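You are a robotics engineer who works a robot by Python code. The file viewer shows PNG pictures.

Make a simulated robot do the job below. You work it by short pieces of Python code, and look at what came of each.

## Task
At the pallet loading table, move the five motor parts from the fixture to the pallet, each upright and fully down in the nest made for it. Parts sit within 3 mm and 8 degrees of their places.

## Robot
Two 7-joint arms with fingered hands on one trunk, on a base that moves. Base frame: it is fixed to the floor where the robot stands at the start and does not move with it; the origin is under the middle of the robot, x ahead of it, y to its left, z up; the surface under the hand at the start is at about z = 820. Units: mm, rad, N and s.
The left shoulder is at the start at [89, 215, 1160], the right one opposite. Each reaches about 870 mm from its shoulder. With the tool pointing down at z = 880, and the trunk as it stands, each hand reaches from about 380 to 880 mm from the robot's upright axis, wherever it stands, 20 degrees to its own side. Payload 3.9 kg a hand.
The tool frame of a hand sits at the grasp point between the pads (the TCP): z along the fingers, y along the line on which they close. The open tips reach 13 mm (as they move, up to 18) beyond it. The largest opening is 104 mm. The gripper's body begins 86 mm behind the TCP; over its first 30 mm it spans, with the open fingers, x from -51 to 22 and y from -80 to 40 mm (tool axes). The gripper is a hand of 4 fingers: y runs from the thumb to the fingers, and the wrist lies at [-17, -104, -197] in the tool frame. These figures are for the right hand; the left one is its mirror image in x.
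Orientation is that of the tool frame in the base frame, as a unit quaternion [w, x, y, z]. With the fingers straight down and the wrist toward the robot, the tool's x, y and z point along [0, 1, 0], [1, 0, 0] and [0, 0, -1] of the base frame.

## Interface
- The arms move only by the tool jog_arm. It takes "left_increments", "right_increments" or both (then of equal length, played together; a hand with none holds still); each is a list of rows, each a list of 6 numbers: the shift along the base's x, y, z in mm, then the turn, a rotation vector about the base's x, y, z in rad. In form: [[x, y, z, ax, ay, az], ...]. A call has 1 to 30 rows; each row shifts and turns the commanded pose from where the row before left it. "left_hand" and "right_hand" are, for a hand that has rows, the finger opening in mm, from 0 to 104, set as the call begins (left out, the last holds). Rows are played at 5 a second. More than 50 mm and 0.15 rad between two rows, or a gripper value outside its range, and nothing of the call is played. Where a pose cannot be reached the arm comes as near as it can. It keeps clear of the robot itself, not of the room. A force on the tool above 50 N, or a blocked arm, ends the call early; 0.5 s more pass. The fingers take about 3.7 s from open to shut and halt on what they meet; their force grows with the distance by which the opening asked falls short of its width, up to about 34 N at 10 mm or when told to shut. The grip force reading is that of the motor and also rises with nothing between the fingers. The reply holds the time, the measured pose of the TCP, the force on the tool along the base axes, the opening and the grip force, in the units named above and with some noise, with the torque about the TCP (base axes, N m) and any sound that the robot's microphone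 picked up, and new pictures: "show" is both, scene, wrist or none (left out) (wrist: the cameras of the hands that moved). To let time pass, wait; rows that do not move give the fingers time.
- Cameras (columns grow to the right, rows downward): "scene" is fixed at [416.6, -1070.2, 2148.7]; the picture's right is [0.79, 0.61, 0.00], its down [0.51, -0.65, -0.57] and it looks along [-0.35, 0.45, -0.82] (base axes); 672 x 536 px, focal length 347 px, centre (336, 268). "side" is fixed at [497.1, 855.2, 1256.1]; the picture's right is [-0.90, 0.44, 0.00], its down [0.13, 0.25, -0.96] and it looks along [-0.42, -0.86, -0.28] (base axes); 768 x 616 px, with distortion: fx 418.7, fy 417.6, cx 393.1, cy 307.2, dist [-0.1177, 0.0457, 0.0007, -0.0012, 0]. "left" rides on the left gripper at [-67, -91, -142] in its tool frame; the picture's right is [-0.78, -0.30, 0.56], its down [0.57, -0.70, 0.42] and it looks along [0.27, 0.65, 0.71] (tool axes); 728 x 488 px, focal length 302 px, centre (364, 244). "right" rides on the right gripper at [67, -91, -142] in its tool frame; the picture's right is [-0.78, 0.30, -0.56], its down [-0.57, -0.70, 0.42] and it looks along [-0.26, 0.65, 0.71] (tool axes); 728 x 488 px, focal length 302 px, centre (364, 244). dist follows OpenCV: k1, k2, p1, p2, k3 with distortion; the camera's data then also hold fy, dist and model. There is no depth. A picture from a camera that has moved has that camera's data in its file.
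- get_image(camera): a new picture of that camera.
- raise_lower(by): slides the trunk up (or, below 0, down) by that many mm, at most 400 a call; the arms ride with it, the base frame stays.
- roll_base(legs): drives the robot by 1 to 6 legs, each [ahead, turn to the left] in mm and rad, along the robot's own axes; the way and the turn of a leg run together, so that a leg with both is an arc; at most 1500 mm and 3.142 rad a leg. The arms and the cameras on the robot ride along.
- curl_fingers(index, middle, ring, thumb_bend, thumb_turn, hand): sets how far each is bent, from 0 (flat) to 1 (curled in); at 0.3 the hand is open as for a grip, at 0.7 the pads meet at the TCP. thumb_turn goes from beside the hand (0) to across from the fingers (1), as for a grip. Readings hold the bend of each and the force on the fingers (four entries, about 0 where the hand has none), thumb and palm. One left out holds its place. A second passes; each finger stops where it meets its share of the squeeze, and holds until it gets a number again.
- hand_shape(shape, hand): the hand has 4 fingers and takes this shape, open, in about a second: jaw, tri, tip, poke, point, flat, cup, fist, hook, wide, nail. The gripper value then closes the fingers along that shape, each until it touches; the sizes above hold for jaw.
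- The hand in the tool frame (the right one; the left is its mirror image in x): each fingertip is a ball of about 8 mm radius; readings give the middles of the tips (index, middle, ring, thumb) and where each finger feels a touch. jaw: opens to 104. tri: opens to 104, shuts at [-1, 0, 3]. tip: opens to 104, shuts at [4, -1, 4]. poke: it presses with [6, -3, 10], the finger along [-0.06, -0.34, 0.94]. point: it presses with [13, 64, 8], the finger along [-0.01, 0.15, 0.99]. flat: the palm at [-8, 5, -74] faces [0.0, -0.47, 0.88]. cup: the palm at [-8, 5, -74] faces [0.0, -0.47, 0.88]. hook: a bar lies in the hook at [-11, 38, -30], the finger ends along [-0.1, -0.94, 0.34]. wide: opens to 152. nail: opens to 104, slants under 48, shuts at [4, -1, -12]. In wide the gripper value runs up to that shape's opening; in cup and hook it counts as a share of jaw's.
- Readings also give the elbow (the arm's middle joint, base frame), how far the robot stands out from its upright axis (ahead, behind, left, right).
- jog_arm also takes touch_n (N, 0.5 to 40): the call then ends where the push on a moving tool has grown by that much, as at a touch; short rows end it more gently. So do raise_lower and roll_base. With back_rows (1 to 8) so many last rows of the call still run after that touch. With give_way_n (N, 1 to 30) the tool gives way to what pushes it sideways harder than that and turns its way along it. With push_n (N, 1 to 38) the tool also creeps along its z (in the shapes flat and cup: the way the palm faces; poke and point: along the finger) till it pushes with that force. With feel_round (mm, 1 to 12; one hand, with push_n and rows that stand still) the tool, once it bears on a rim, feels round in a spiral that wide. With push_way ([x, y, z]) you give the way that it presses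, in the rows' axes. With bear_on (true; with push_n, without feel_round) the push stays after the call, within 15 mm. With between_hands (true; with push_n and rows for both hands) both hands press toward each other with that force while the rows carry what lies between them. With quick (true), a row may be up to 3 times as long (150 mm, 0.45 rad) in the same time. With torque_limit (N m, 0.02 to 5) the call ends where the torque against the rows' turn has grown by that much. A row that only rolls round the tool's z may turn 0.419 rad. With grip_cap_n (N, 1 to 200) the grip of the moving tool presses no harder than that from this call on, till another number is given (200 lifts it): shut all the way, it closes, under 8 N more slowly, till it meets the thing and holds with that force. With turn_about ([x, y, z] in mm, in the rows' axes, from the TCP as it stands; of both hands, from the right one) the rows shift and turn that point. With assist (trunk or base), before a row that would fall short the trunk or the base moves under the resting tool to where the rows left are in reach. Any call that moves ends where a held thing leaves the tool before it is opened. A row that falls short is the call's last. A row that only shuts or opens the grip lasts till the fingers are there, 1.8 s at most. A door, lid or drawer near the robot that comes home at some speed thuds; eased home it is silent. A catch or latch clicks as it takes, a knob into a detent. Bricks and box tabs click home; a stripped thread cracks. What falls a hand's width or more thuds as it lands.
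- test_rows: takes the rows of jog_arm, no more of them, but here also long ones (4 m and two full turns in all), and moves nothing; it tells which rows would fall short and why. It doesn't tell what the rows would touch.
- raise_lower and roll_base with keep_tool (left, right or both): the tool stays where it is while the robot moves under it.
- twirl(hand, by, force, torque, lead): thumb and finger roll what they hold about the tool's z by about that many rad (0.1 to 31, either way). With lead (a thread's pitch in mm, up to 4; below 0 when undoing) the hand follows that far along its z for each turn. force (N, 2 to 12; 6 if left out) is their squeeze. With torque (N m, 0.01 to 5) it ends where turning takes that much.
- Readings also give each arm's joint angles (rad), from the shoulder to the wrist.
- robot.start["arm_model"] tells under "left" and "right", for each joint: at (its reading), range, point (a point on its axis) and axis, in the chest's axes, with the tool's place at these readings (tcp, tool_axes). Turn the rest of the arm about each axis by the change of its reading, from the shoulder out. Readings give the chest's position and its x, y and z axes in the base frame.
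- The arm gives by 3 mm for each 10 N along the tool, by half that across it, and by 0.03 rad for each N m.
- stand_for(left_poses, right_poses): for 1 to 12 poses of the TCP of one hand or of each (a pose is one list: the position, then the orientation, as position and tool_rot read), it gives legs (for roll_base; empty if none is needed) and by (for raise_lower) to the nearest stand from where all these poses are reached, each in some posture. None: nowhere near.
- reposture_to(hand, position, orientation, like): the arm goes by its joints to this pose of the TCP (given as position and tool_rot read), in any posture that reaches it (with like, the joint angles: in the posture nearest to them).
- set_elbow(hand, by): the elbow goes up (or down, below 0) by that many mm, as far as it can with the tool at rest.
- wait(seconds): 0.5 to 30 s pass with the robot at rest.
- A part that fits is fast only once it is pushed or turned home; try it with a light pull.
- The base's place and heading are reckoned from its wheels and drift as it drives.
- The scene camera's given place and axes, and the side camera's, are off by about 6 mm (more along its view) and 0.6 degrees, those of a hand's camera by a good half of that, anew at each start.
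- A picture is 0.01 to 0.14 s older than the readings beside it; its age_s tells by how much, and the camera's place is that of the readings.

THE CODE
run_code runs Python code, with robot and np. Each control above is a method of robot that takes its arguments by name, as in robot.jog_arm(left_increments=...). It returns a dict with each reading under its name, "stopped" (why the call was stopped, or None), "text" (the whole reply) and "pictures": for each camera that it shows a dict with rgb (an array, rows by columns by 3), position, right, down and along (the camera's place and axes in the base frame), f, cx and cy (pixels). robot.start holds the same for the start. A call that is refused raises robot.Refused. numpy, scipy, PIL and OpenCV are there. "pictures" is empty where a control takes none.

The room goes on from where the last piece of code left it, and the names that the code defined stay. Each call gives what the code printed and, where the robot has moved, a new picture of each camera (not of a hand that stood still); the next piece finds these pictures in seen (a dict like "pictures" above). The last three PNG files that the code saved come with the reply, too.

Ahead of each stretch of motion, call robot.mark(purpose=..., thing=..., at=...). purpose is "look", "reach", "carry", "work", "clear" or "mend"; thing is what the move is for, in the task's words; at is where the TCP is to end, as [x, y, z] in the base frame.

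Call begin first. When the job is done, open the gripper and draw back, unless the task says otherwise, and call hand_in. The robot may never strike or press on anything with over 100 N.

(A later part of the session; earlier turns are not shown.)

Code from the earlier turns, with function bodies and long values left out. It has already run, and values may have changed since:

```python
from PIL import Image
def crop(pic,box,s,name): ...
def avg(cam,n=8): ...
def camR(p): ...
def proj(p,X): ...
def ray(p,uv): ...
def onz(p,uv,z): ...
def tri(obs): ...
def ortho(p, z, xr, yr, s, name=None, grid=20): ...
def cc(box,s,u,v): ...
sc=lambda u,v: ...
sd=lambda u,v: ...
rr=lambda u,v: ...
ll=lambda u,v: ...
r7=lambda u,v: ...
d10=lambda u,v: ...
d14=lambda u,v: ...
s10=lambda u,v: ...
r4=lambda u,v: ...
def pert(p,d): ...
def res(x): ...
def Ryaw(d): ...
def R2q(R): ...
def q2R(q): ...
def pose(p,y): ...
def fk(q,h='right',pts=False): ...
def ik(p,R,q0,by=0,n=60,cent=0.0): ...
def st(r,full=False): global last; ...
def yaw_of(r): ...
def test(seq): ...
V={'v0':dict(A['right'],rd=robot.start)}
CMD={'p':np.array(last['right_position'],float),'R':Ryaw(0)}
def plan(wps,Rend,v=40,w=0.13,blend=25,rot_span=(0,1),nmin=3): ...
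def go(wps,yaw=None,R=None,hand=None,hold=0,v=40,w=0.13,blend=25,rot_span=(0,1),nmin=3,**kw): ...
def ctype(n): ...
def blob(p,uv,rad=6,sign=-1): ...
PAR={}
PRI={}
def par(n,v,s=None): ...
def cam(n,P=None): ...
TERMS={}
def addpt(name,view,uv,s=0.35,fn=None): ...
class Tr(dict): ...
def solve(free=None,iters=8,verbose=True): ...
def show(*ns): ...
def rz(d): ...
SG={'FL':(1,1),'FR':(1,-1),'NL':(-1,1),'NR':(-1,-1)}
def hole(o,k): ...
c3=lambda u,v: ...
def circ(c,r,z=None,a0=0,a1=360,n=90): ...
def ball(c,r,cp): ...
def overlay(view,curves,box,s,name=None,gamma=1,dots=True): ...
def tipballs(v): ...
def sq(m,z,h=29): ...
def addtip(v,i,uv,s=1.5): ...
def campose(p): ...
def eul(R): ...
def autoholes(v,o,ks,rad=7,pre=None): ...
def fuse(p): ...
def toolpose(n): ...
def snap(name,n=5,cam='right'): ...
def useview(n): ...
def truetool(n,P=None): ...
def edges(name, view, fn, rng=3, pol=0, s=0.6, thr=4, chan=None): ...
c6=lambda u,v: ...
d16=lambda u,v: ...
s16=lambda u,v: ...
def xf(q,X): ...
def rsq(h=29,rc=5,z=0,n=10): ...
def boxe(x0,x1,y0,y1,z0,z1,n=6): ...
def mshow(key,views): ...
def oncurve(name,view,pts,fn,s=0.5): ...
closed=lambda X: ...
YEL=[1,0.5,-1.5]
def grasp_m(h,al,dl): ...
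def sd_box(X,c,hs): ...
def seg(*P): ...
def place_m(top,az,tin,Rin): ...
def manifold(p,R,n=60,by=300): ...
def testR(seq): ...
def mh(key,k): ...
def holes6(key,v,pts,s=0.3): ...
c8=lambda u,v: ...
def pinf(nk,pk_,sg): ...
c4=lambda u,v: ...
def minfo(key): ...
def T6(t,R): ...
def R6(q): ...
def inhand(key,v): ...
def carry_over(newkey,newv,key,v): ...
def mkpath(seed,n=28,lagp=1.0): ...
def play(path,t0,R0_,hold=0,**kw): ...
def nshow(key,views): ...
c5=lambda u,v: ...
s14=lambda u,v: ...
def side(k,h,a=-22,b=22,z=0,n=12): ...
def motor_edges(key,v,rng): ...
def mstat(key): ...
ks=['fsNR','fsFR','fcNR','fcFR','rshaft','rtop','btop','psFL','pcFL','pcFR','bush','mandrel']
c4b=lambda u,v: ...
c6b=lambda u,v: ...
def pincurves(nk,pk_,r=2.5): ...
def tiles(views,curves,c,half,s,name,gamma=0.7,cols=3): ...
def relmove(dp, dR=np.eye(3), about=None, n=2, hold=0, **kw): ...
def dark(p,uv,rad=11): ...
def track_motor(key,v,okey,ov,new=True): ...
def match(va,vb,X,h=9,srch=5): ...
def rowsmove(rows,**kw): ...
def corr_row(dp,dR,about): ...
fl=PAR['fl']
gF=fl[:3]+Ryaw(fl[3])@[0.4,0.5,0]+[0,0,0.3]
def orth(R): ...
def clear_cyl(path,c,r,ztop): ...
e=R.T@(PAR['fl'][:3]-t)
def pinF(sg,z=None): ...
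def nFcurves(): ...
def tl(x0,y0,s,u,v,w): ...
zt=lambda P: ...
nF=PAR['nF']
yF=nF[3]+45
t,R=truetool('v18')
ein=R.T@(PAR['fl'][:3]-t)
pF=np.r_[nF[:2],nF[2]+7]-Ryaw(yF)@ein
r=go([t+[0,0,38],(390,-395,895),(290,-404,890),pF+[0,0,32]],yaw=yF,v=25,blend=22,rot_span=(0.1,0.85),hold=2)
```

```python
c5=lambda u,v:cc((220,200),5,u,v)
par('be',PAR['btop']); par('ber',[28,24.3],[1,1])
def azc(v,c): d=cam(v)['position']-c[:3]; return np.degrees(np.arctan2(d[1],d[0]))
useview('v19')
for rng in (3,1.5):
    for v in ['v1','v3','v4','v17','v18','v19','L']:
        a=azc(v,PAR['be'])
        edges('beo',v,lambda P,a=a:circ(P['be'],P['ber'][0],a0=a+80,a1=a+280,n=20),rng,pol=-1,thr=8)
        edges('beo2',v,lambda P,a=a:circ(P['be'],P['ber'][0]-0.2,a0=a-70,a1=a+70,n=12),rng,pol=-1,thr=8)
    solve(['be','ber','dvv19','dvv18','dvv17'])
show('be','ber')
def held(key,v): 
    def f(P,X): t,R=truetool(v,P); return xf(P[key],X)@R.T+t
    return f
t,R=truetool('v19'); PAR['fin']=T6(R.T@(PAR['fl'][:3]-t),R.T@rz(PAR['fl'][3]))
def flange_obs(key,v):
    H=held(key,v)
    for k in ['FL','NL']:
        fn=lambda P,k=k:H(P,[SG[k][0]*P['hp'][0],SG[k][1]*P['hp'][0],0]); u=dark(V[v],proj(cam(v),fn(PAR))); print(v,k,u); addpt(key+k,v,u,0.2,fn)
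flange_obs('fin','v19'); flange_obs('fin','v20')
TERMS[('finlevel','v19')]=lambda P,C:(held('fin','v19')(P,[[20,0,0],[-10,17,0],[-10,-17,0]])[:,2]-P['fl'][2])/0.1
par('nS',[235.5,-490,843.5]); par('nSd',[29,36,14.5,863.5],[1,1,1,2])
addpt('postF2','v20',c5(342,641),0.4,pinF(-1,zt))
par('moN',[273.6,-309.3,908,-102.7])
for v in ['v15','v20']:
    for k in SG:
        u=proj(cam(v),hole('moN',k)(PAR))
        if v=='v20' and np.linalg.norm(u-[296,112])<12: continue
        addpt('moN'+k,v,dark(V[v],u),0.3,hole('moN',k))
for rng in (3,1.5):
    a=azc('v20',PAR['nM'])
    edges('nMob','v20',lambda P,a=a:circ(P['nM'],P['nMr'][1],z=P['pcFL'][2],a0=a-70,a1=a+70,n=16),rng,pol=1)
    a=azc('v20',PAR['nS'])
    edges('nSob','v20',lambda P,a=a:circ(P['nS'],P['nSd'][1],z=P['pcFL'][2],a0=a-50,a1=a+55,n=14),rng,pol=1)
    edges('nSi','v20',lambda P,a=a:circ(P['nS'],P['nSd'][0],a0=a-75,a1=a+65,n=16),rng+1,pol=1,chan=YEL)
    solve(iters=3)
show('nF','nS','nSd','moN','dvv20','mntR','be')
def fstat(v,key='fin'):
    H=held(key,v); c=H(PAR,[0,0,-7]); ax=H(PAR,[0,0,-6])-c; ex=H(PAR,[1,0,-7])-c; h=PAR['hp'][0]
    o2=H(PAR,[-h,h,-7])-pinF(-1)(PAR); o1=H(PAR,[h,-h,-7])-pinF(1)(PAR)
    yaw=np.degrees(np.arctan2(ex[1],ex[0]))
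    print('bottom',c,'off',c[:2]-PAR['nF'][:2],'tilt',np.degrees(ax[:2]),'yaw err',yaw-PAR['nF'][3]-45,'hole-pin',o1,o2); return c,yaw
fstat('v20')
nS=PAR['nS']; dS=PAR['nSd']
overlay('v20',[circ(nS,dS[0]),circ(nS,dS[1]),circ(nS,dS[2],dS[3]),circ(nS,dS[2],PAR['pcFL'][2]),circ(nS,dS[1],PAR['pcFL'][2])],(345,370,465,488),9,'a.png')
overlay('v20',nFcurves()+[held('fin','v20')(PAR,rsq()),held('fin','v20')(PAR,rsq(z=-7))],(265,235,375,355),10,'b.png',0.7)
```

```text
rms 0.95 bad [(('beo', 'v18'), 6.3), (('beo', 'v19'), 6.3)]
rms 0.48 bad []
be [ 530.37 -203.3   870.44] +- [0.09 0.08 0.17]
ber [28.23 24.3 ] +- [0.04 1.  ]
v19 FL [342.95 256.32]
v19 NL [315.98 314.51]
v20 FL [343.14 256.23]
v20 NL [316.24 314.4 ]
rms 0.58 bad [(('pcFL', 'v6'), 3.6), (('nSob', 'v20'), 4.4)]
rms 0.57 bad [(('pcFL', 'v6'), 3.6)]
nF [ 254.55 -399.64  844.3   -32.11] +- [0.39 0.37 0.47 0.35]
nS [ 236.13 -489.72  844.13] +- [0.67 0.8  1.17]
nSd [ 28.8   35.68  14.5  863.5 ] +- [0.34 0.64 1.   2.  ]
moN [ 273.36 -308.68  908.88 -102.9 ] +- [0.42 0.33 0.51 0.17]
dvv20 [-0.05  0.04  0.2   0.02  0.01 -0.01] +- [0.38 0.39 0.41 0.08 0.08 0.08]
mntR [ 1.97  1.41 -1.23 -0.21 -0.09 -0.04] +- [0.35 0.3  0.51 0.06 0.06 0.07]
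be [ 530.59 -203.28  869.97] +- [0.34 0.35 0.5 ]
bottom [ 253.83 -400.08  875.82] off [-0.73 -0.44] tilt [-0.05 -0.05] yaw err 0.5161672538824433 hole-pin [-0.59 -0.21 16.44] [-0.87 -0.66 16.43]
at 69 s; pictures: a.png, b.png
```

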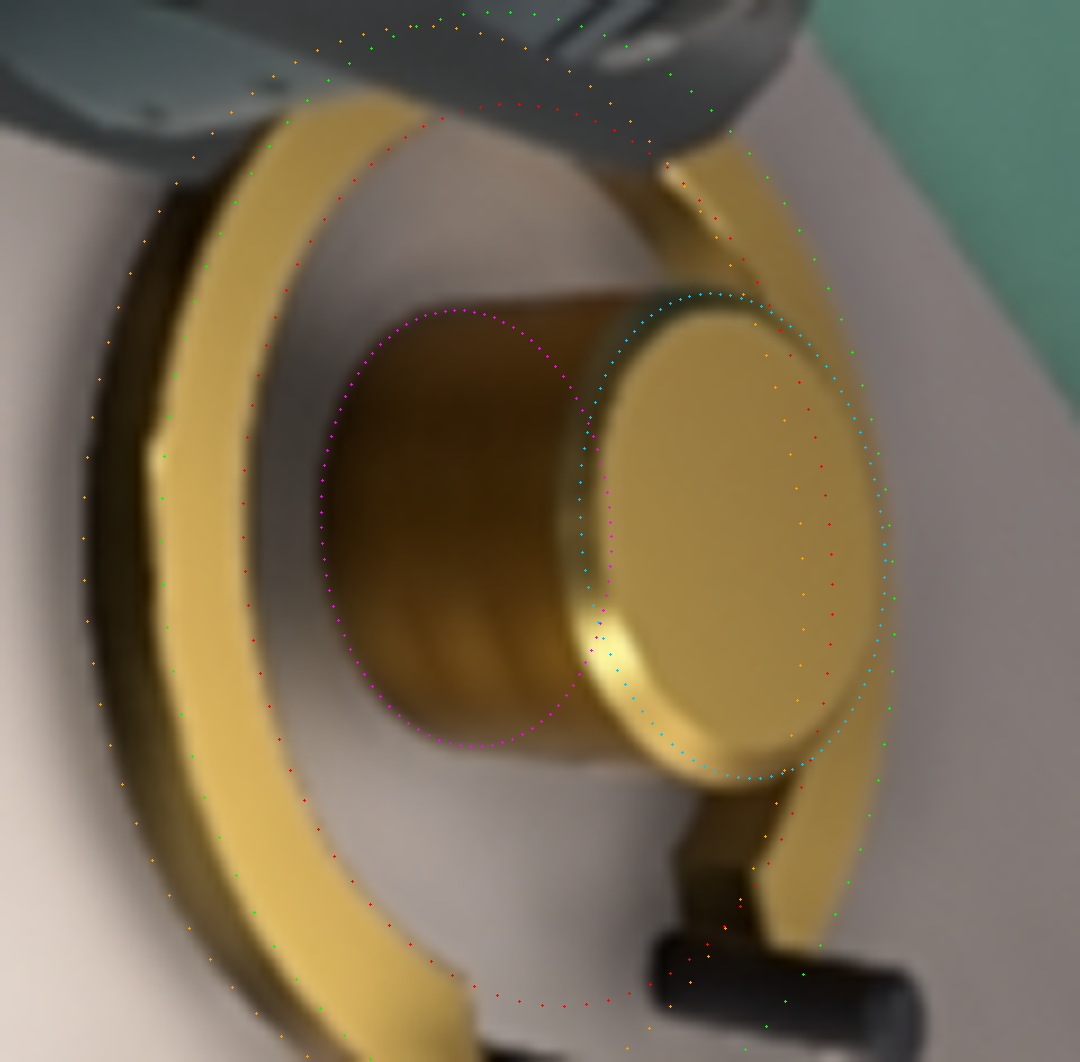

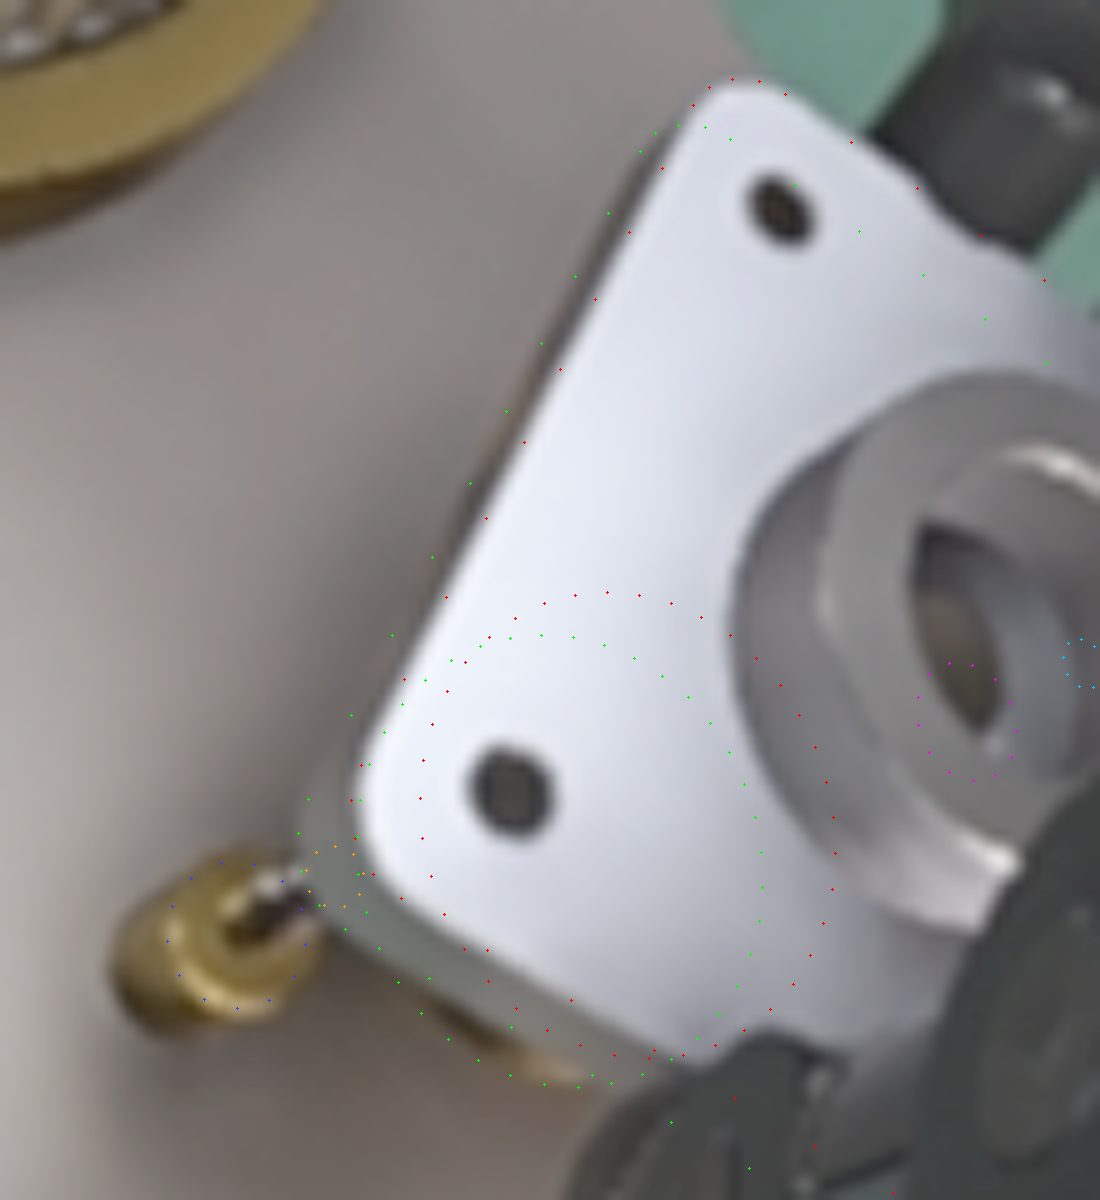

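```python
addpt('postF2','v20',cc((265,235),10,247,933),0.3,pinF(-1,zt))
par('nSm',[12.5])
def pallet_obs(v,rng):
    a=azc(v,PAR['nM']); edges('nMob',v,lambda P,a=a:circ(P['nM'],P['nMr'][1],z=P['pcFL'][2],a0=a-70,a1=a+70,n=16),rng,pol=1)
    a=azc(v,PAR['nS'])
    edges('nSob',v,lambda P,a=a:circ(P['nS'],P['nSd'][1],z=P['pcFL'][2],a0=a-45,a1=a+55,n=14),rng,pol=1)
    edges('nSi',v,lambda P,a=a:circ(P['nS'],P['nSd'][0],a0=a-60,a1=a+65,n=16),rng,pol=1,chan=YEL)
    edges('nSmb',v,lambda P,a=a:circ(P['nS'],P['nSd'][2],z=P['pcFL'][2],a0=a-75,a1=a+75,n=12),rng,pol=1)
    edges('nSmt',v,lambda P,a=a:circ(P['nS'],P['nSm'][0],z=P['nSd'][3],a0=a-100,a1=a+10,n=10),rng,pol=-1)
pallet_obs('v20',2); solve(iters=3); show('nS','nSd','nF'); c,yaw=fstat('v20')
r=relmove(np.r_[PAR['nF'][:2],861.5]-c,rz(PAR['nF'][3]+45-yaw),c,n=3,hold=2)
def look_f(v):
    snap(v); useview(v); flange_obs('fin',v)
    for k in SG:
        u=proj(cam(v),hole('moN',k)(PAR))
        if ('moN'+k,'v20') in TERMS: addpt('moN'+k,v,dark(V[v],u),0.3,hole('moN',k))
    solve(['dv'+v],verbose=False)
    for rng in (2,1.5): pallet_obs(v,rng); solve(['dv'+v])
    show('dv'+v); return fstat(v)
c,yaw=look_f('v21')
overlay('v21',nFcurves()+[held('fin','v21')(PAR,rsq()),held('fin','v21')(PAR,rsq(z=-7))],(265,235,375,355),8,'b.png',0.7)
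```

```text
rms 0.56 bad [(('pcFL', 'v6'), 3.4), (('nMob', 'v16'), 3.1)]
nS [ 236.05 -489.48  844.26] +- [0.5  0.63 0.91]
nSd [ 28.94  35.9   15.01 863.82] +- [0.36 0.37 0.3  0.67]
nF [ 254.69 -399.73  844.52  -31.94] +- [0.32 0.36 0.45 0.34]
bottom [ 253.69 -399.95  875.73] off [-1.   -0.22] tilt [-0.04 -0.08] yaw err 0.2927406927541796 hole-pin [-0.92 -0.09 16.33] [-1.08 -0.35 16.33]
t 70.3 stop None 
 pos [256.8, -399.9, 871.1] yaw,ry,rx [12.5  -0.23  0.11] F [-0.6, -0.5, -0.5] T [-0.01, 0.0, -0.01] 
 w 52.5 gf 9.1 ff [5.0, 3.8, 0.0, 0.1, 8.9, 0.0] tips [[9.6, 32.7, 4.4], [-11.1, 32.9, 4.0], [-29.7, -4.7, -64.4], [0.0, -37.1, 3.3]] 
 q [-0.766, 1.004, -0.37, 1.777, -0.141, -0.058, 0.852] elbow [-82.9, -446.4, 1316.5] chest [0.3, 0.2, 1433.7]
 extra {'right_mean force': [-0.18, -0.42, -1.16], 'right_touch': [[10.0, 26.5, 3.7], [-11.4, 27.2, 4.4], None, [-0.2, -30.8, 3.2]], "right joints allow a turn about the tool's z of": [1.571, -4.887]}
v21 FL [343.21 256.22]
v21 NL [316.21 314.43]
rms 0.44 bad []
rms 0.4 bad []
dvv21 [-0.41  0.18  0.34 -0.01 -0.02 -0.02] +- [0.21 0.24 0.14 0.07 0.06 0.03]
bottom [ 254.8 -399.9  862. ] off [ 0.12 -0.17] tilt [-0.09 -0.18] yaw err -0.20968493829032298 hole-pin [ 0.06 -0.26  2.58] [ 0.17 -0.08  2.6 ]
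at 70 s; pictures: scene, right, side, b.png
```

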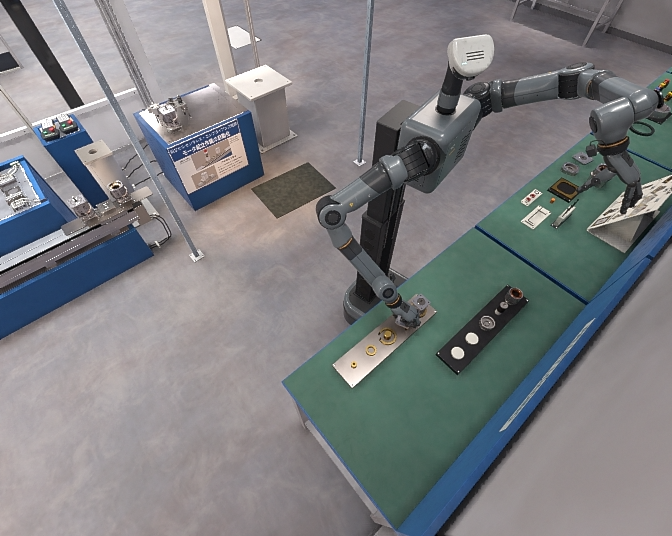

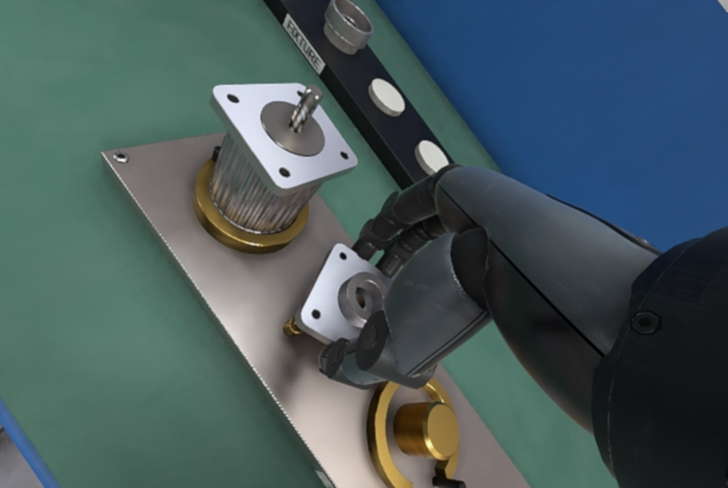

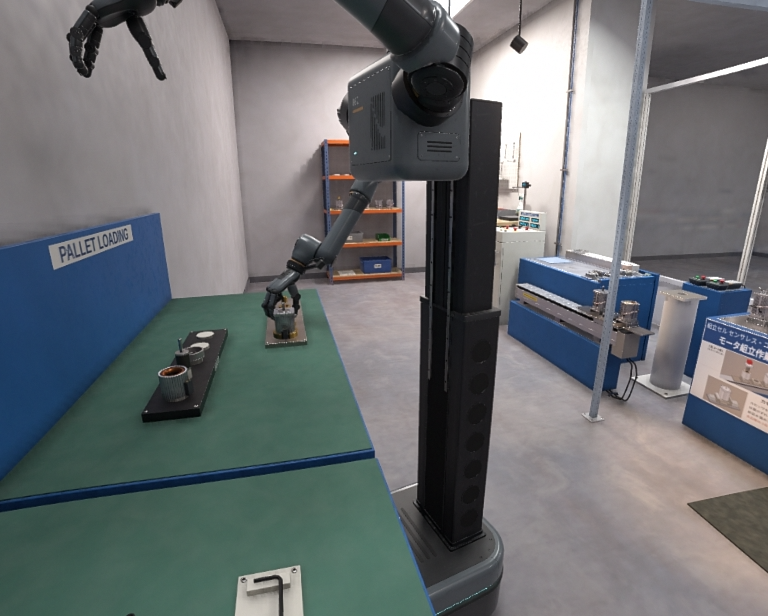

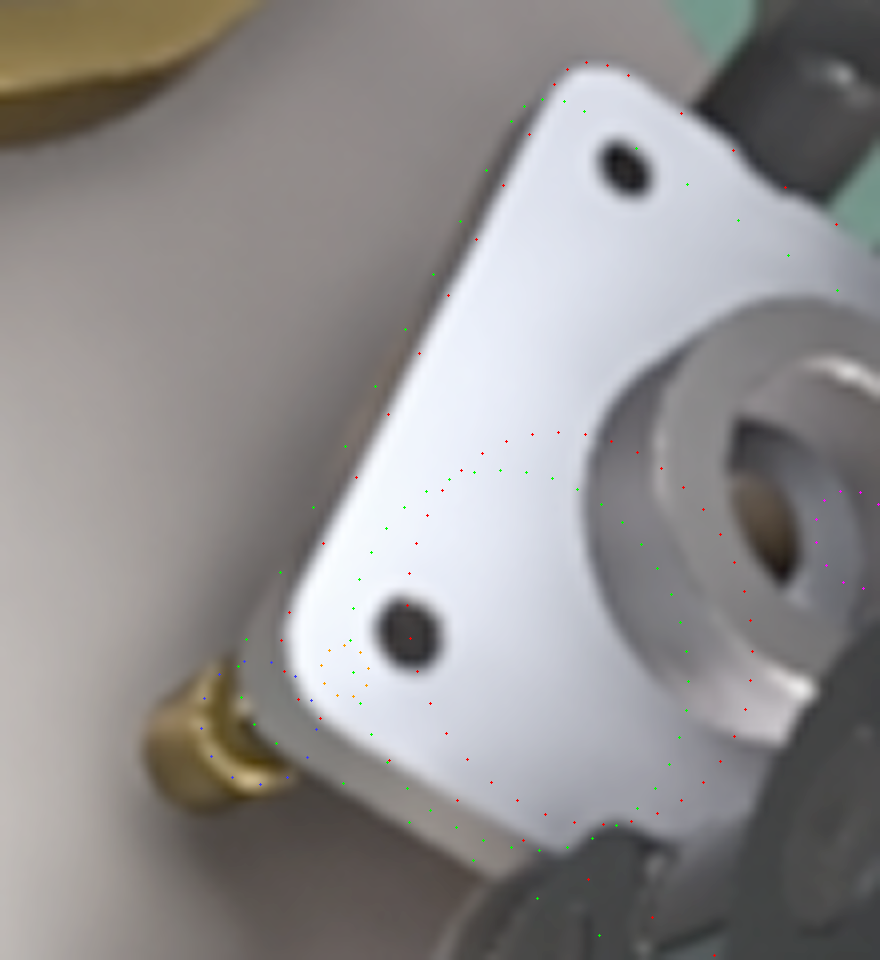

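```python
r=rowsmove([[-0.1,0.15,-1.2,0,0,0.002]]+[[0,0,-1.2,0,0,0]]*4+[[0,0,-2,0,0,0]]*5+[[0,0,-1,0,0,0]]*3,touch_n=2.5)
c,yaw=look_f('v22')
overlay('v22',nFcurves()+[held('fin','v22')(PAR,rsq()),held('fin','v22')(PAR,rsq(z=-7))],(265,235,375,355),8,'b.png',0.7)
```

```text
t 73.2 stop stopped in row 12 (right hand): the force on the tool changed by as much as was asked; the commanded pose now lies on the row's line, as far along as the tool got 
 pos [256.8, -398.6, 854.3] yaw,ry,rx [12.5  -0.23  0.11] F [0.5, 0.0, 1.0] T [-0.02, -0.02, 0.01] 
 w 52.5 gf 8.8 ff [5.0, 4.1, 0.0, 0.1, 8.8, 0.1] tips [[9.5, 31.4, 4.1], [-11.1, 32.9, 4.0], [-29.7, -4.7, -64.4], [0.0, -37.1, 3.3]] 
 q [-0.728, 0.965, -0.394, 1.719, -0.143, -0.042, 0.831] elbow [-78.7, -442.0, 1302.9] chest [0.1, 0.3, 1433.7]
 extra {'right_touch': [[10.5, 27.2, 4.0], [-10.4, 27.9, 4.0], None, [0.3, -30.8, 3.5]], "right joints allow a turn about the tool's z of": [1.222, -4.887], 'stopped in row 12 (right hand)': "the force on the tool changed by as much as was asked; the commanded pose now lies on the row's line, as far along as the tool got"}
v22 FL [343.08 256.27]
v22 NL [316.07 314.76]
rms 0.51 bad [(('nSmb', 'v22'), 3.3)]
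rms 0.32 bad []
dvv22 [ 0.59  0.5   0.27 -0.03  0.07 -0.02] +- [0.19 0.22 0.12 0.07 0.06 0.03]
bottom [ 255.13 -399.41  846.43] off [0.44 0.32] tilt [-0.14 -0.14] yaw err -0.2387387329961541 hole-pin [  0.37   0.22 -12.95] [  0.51   0.43 -12.99]
at 73 s; pictures: scene, right, side, b.png
```

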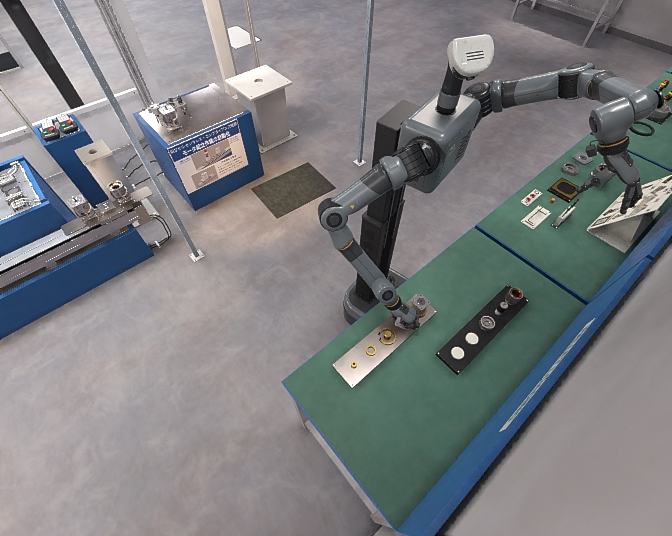

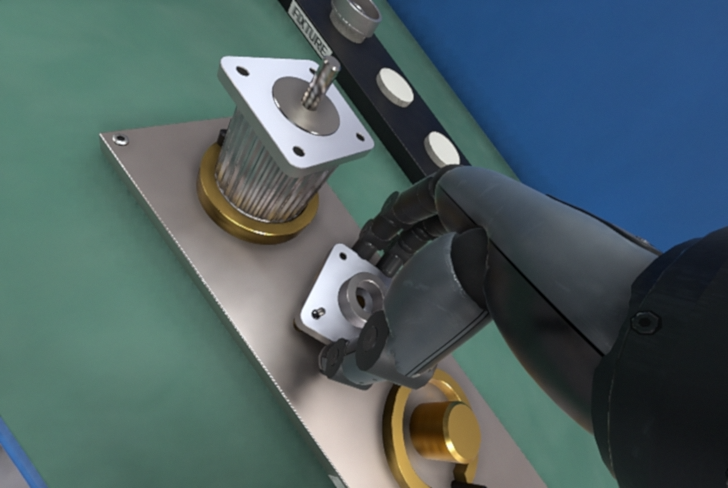

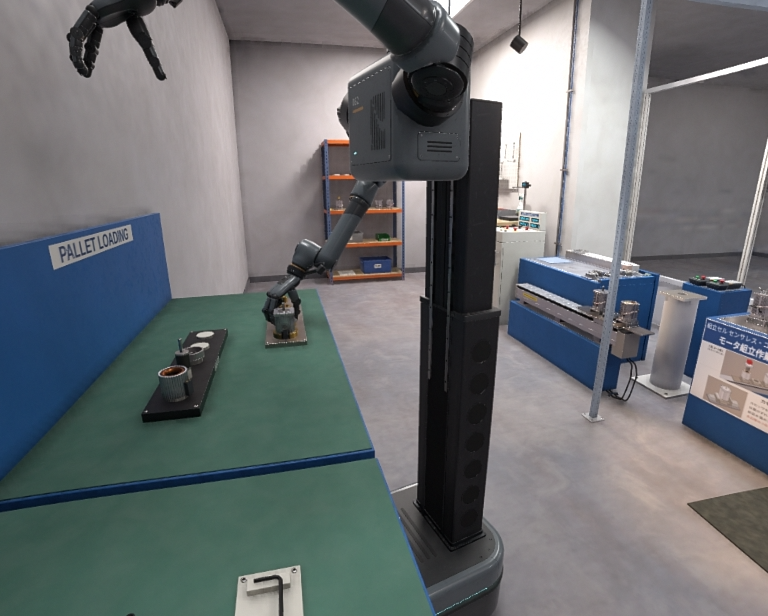

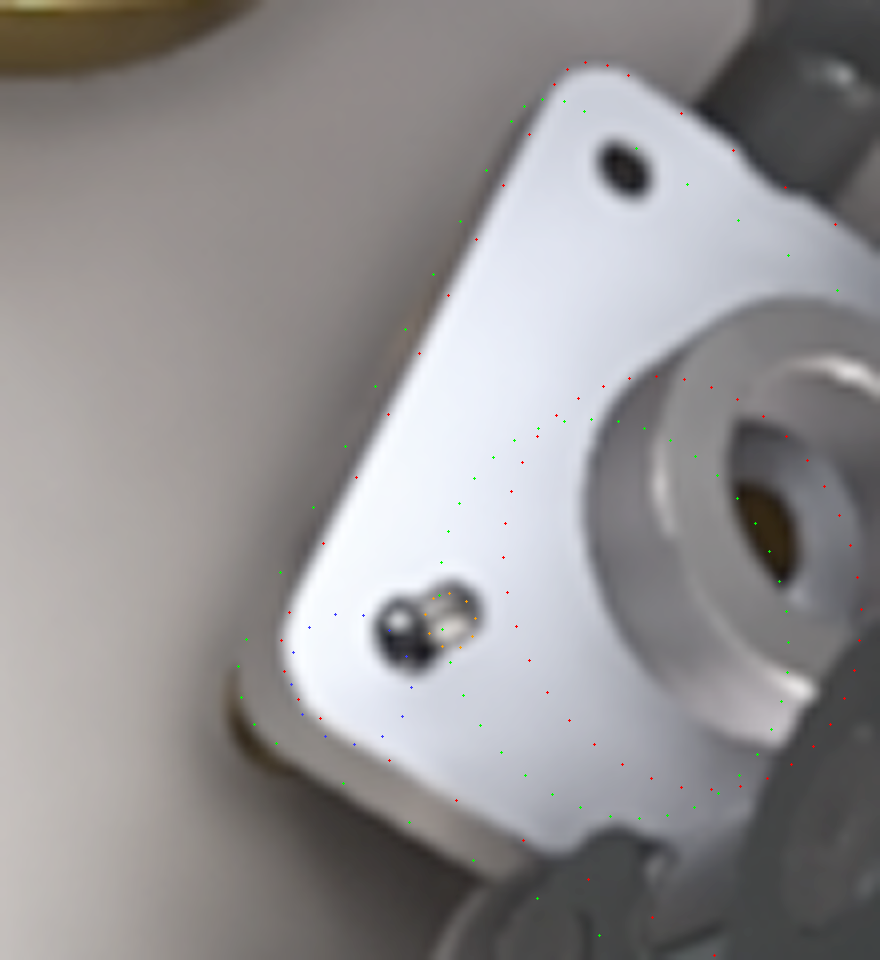

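```python
del TERMS[('finNL','v22')]
robot.mark(purpose='work',thing='flange',at=[256,-399,852])
r=rowsmove([[-0.15,-0.1,-0.9,0,0,0]]*2+[[0,0,-0.9,0,0,0]]*2+[[0]*6]*2,touch_n=4)
c,yaw=look_f('v23'); del TERMS[('finNL','v23')]
par('pedF',[511.5,-293.5,848,20]); par('pedM',[496,-384,848,22])
for rng in (3,1.5):
    for v in ['v20','v21','v22']: edges('pedF',v,lambda P:circ(P['pedF'],P['pedF'][3],n=24),rng,pol=-1,thr=15)
    for v in ['v6','v7','v10','v12','v13']: edges('pedM',v,lambda P:circ(P['pedM'],P['pedM'][3],n=24),rng+1,pol=-1,thr=15)
    TERMS[('pedFxy','')]=lambda P,C:(P['pedF'][:2]-P['fl'][:2])/2
    solve(['pedF','pedM'])
show('pedF','pedM','fl','mo')
overlay('v23',nFcurves()+[held('fin','v23')(PAR,rsq()),held('fin','v23')(PAR,rsq(z=-7))],(265,235,375,355),8,'b.png',0.7)
```

```text
t 74.7 stop stopped in row 5 (right hand): the force on the tool changed by as much as was asked; the commanded pose now lies on the row's line, as far along as the tool got 
 pos [256.9, -398.5, 854.1] yaw,ry,rx [12.5  -0.23  0.11] F [0.5, 0.9, 1.6] T [0.01, -0.01, 0.0] 
 w 52.1 gf 8.7 ff [4.7, 4.1, 0.0, 0.0, 8.6, 0.0] tips [[9.5, 31.4, 4.1], [-11.1, 32.9, 4.0], [-29.7, -4.7, -64.4], [-1.4, -38.1, 3.3]] 
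 q [-0.728, 0.963, -0.394, 1.717, -0.143, -0.042, 0.831] elbow [-78.2, -441.1, 1304.1] chest [0.1, 0.5, 1433.7]
 extra {'right_touch': [[10.6, 26.6, 4.0], [-10.5, 27.2, 4.4], None, [-2.0, -30.7, 3.1]], "right joints allow a turn about the tool's z of": [1.222, -4.887], 'stopped in row 5 (right hand)': "the force on the tool changed by as much as was asked; the commanded pose now lies on the row's line, as far along as the tool got"}
v23 FL [343.15 256.87]
v23 NL [318.46 314.46]
rms 1.47 bad [(('finNL', 'v23'), 11.6), (('nSmb', 'v23'), 3.2)]
rms 1.43 bad [(('finNL', 'v23'), 11.6)]
dvv23 [ 0.56  0.49  0.26 -0.03  0.05 -0.01] +- [0.19 0.22 0.12 0.07 0.06 0.03]
bottom [ 255.16 -399.24  846.24] off [0.47 0.49] tilt [-0.16 -0.17] yaw err -0.25053368433836454 hole-pin [  0.4    0.38 -13.14] [  0.54   0.6  -13.18]
rms 0.54 bad []
rms 0.48 bad []
pedF [ 510.13 -293.75  849.     24.62] +- [1.74 0.34 0.8  0.17]
pedM [ 493.08 -383.55  847.56   24.28] +- [0.08 0.15 0.15 0.06]
fl [ 511.82 -293.49  855.41  -11.75] +- [0.27 0.29 0.42 0.08]
mo [ 496.25 -384.22  922.63  -17.11] +- [0.33 0.32 0.53 0.17]
at 75 s; pictures: scene, side, b.png
```

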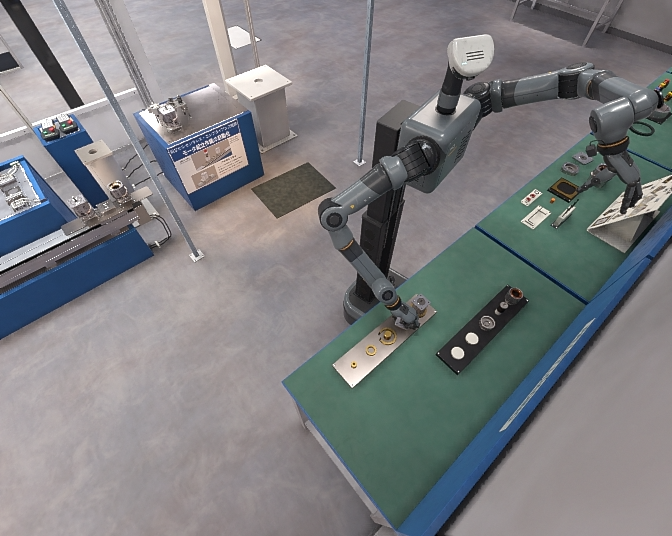

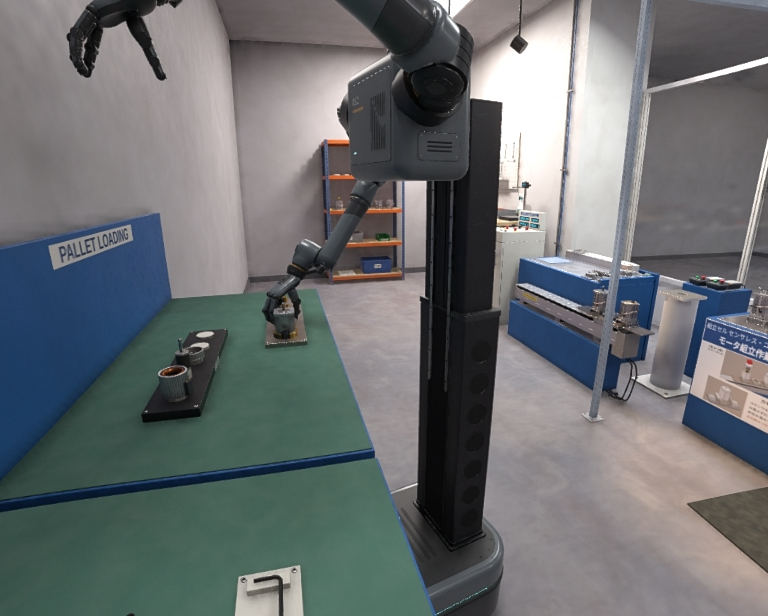

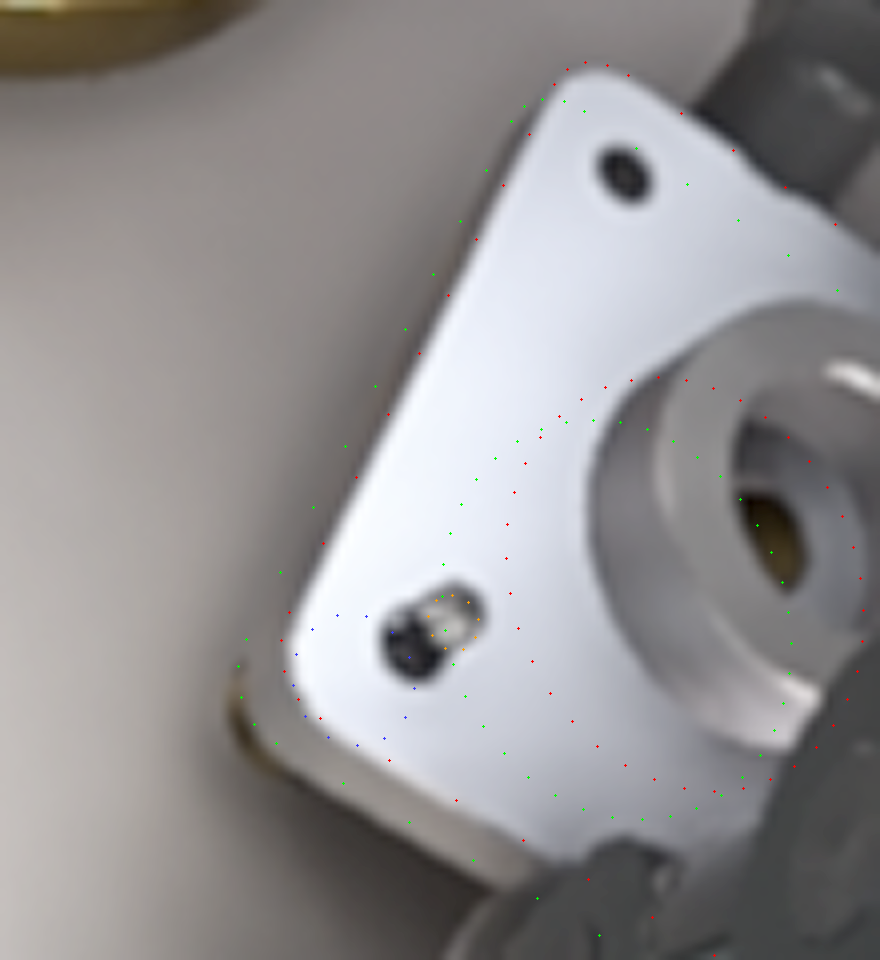

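```python
robot.mark(purpose='clear',thing='flange',at=[262,-402,905])
r=rowsmove([[0]*6],right_hand=76)
snap('v24'); useview('v24')
for rng in (2,1.5): pallet_obs('v24',rng); solve(['dvv24'])
par('flN',[254.9,-399.6,853,13])
addpt('flNFL','v24',dark(V['v24'],proj(cam('v24'),hole('flN','FL')(PAR))),0.2,hole('flN','FL'))
print(dark(V['v24'],[343,257]),onz(cam('v24'),dark(V['v24'],[343,257]),852.3),hole('x','FL')({'x':np.r_[PAR['nF'][:2],852.3,PAR['nF'][3]+45],'hp':PAR['hp']}))
f_=np.r_[PAR['nF'][:2],852.3,PAR['nF'][3]+45]; PAR['flN']=f_.copy(); PRI['flN']=(f_,np.array([0.3,0.3,3,0.6])); solve(['flN']); show('flN')
overlay('v24',nFcurves()+[sq(f_,f_[2]),sq(f_,f_[2]-7)],(265,235,375,355),8,'b.png',0.7)
```

```text
t 76.0 stop None 
 pos [256.1, -399.1, 853.2] yaw,ry,rx [12.5  -0.23  0.11] F [-0.2, -0.1, 0.1] T [0.0, -0.02, 0.0] 
 w 76.5 gf 0.1 ff [0.1, 0.0, 0.0, 0.1, 0.0, 0.0] tips [[10.7, 45.6, 3.5], [-11.1, 45.7, 4.2], [-31.2, -6.9, -54.4], [-0.1, -46.6, 2.4]] 
 q [-0.724, 0.963, -0.396, 1.716, -0.143, -0.042, 0.829] elbow [-78.2, -441.1, 1304.1] chest [0.3, 0.2, 1433.7]
 extra {'right_mean force': [-0.06, 0.21, 0.94], "right joints allow a turn about the tool's z of": [1.222, -4.887]}
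rms 0.68 bad [(('nSob', 'v24'), 3.4), (('nSmb', 'v24'), 3.6)]
rms 0.42 bad []
[343.37 256.31] [ 271.61 -374.58  852.3 ] [ 270.4  -374.53  852.3 ]
rms 0.11 bad []
flN [ 254.72 -399.63  853.75   13.12] +- [0.3  0.16 0.51 0.56]
at 76 s; pictures: scene, right, side, b.png
```

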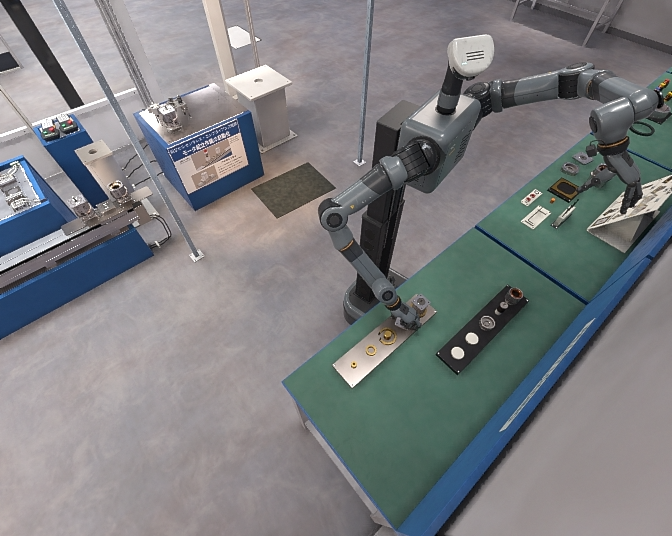

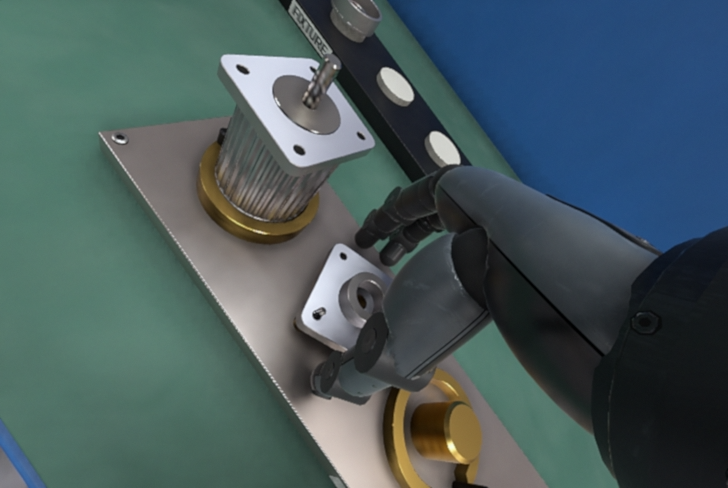

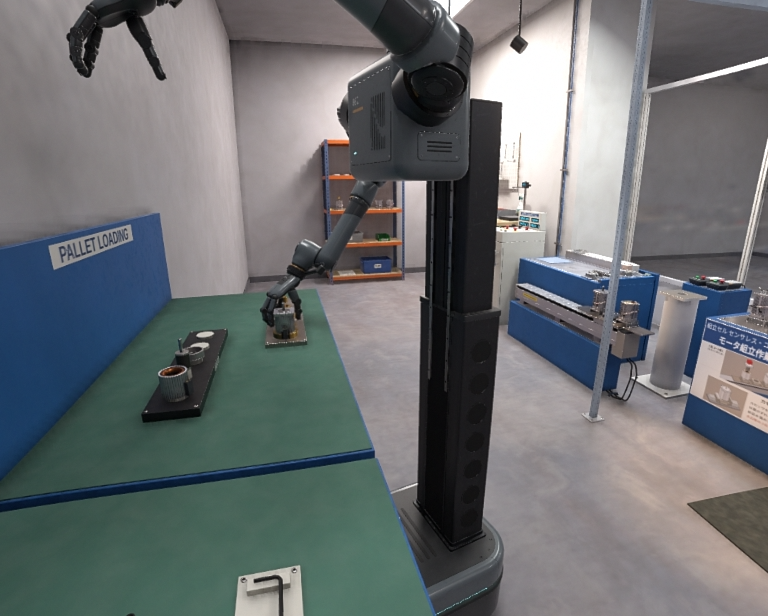

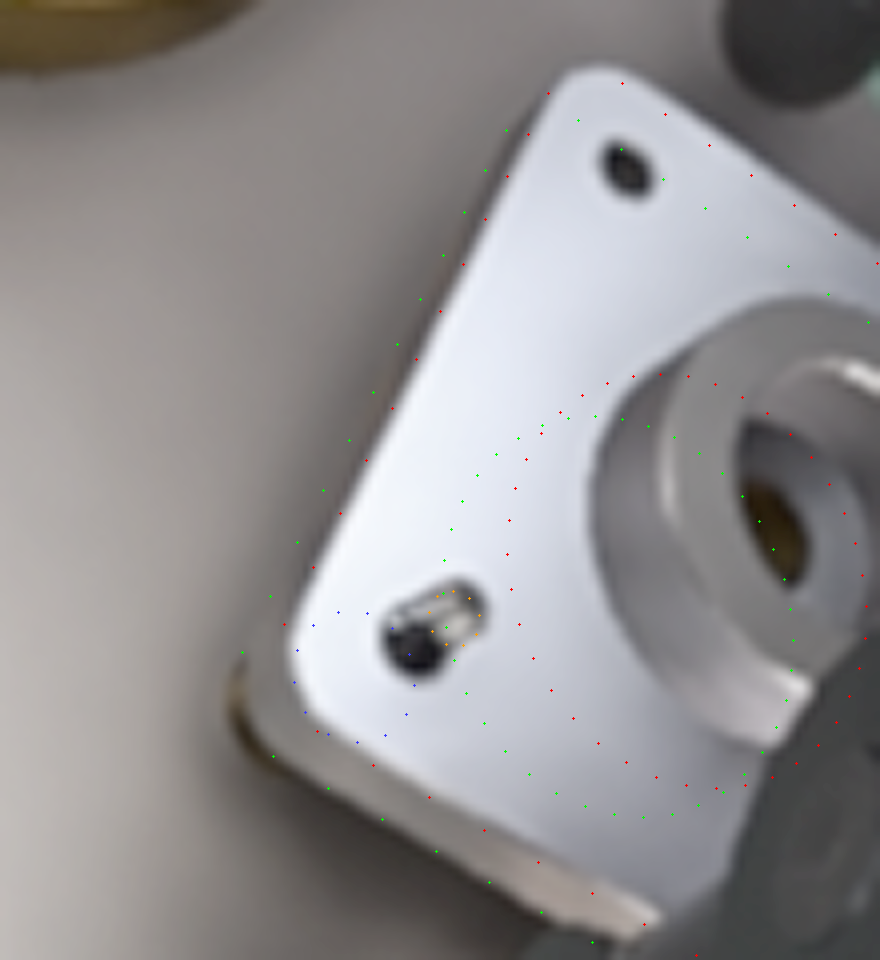

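```python
par('nB',[217.5,-579.5,844]); par('nBd',[14,22],[2,2]); par('nR',PAR['bush']); par('nRd',[4.5,11.5],[1,2])
par('ro',PAR['rtop']); par('rod',[15,867,936,4],[1,3,3,0.5]); par('beb',[854])
print(PAR['bush'],PAR['rtop'],PAR['rshaft'],PAR['stop'])
def cB(): n=PAR['nB']; d=PAR['nBd']; return [circ(n,d[0],n=40),circ(n,d[1],n=50),circ(n,d[1],PAR['pcFL'][2],n=50)]
def cR(): n=PAR['nR']; d=PAR['nRd']; return [circ(n,d[0],n=16),circ(n,d[1],n=30),circ(n,d[1],PAR['pcFL'][2],n=30)]
def cbe(): n=PAR['be']; return [circ(n,PAR['ber'][0],n=50),circ(n,PAR['ber'][0],PAR['beb'][0],n=50),circ(n,24.4,839.6,n=50)]
def cro(): n=PAR['ro']; d=PAR['rod']; return [circ(n,d[0],n=40),circ(n,d[0],d[1],n=40),circ(n,d[3],d[2],n=14),circ(n,d[3],n=14),circ(n,13,839.6,n=30)]
tiles(['v11','v12','v13','v14','v15','S1'],cB(),PAR['nB'],36,6,'a.png')
tiles(['v11','v12','v14','v15','v16','S1'],cR(),PAR['nR']-[0,0,10],24,9,'b.png')
tiles(['v11','v14','v17'],cbe(),PAR['be']-[0,0,10],58,4,'c1.png'); tiles(['v11','v0','v17'],cro(),PAR['ro']-[0,0,15],58,4,'c2.png')
Image.fromarray(np.vstack([np.array(Image.open(f)) for f in('c1.png','c2.png')])).save('c.png')
import os; os.remove('c1.png'); os.remove('c2.png')
```

```text
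[ 198.01 -669.25  856.36] [ 548.57 -113.58  903.11] [ 549.48 -113.13  934.26] [566.77 -23.54 896.57]
at 76 s; pictures: a.png, b.png, c.png
```

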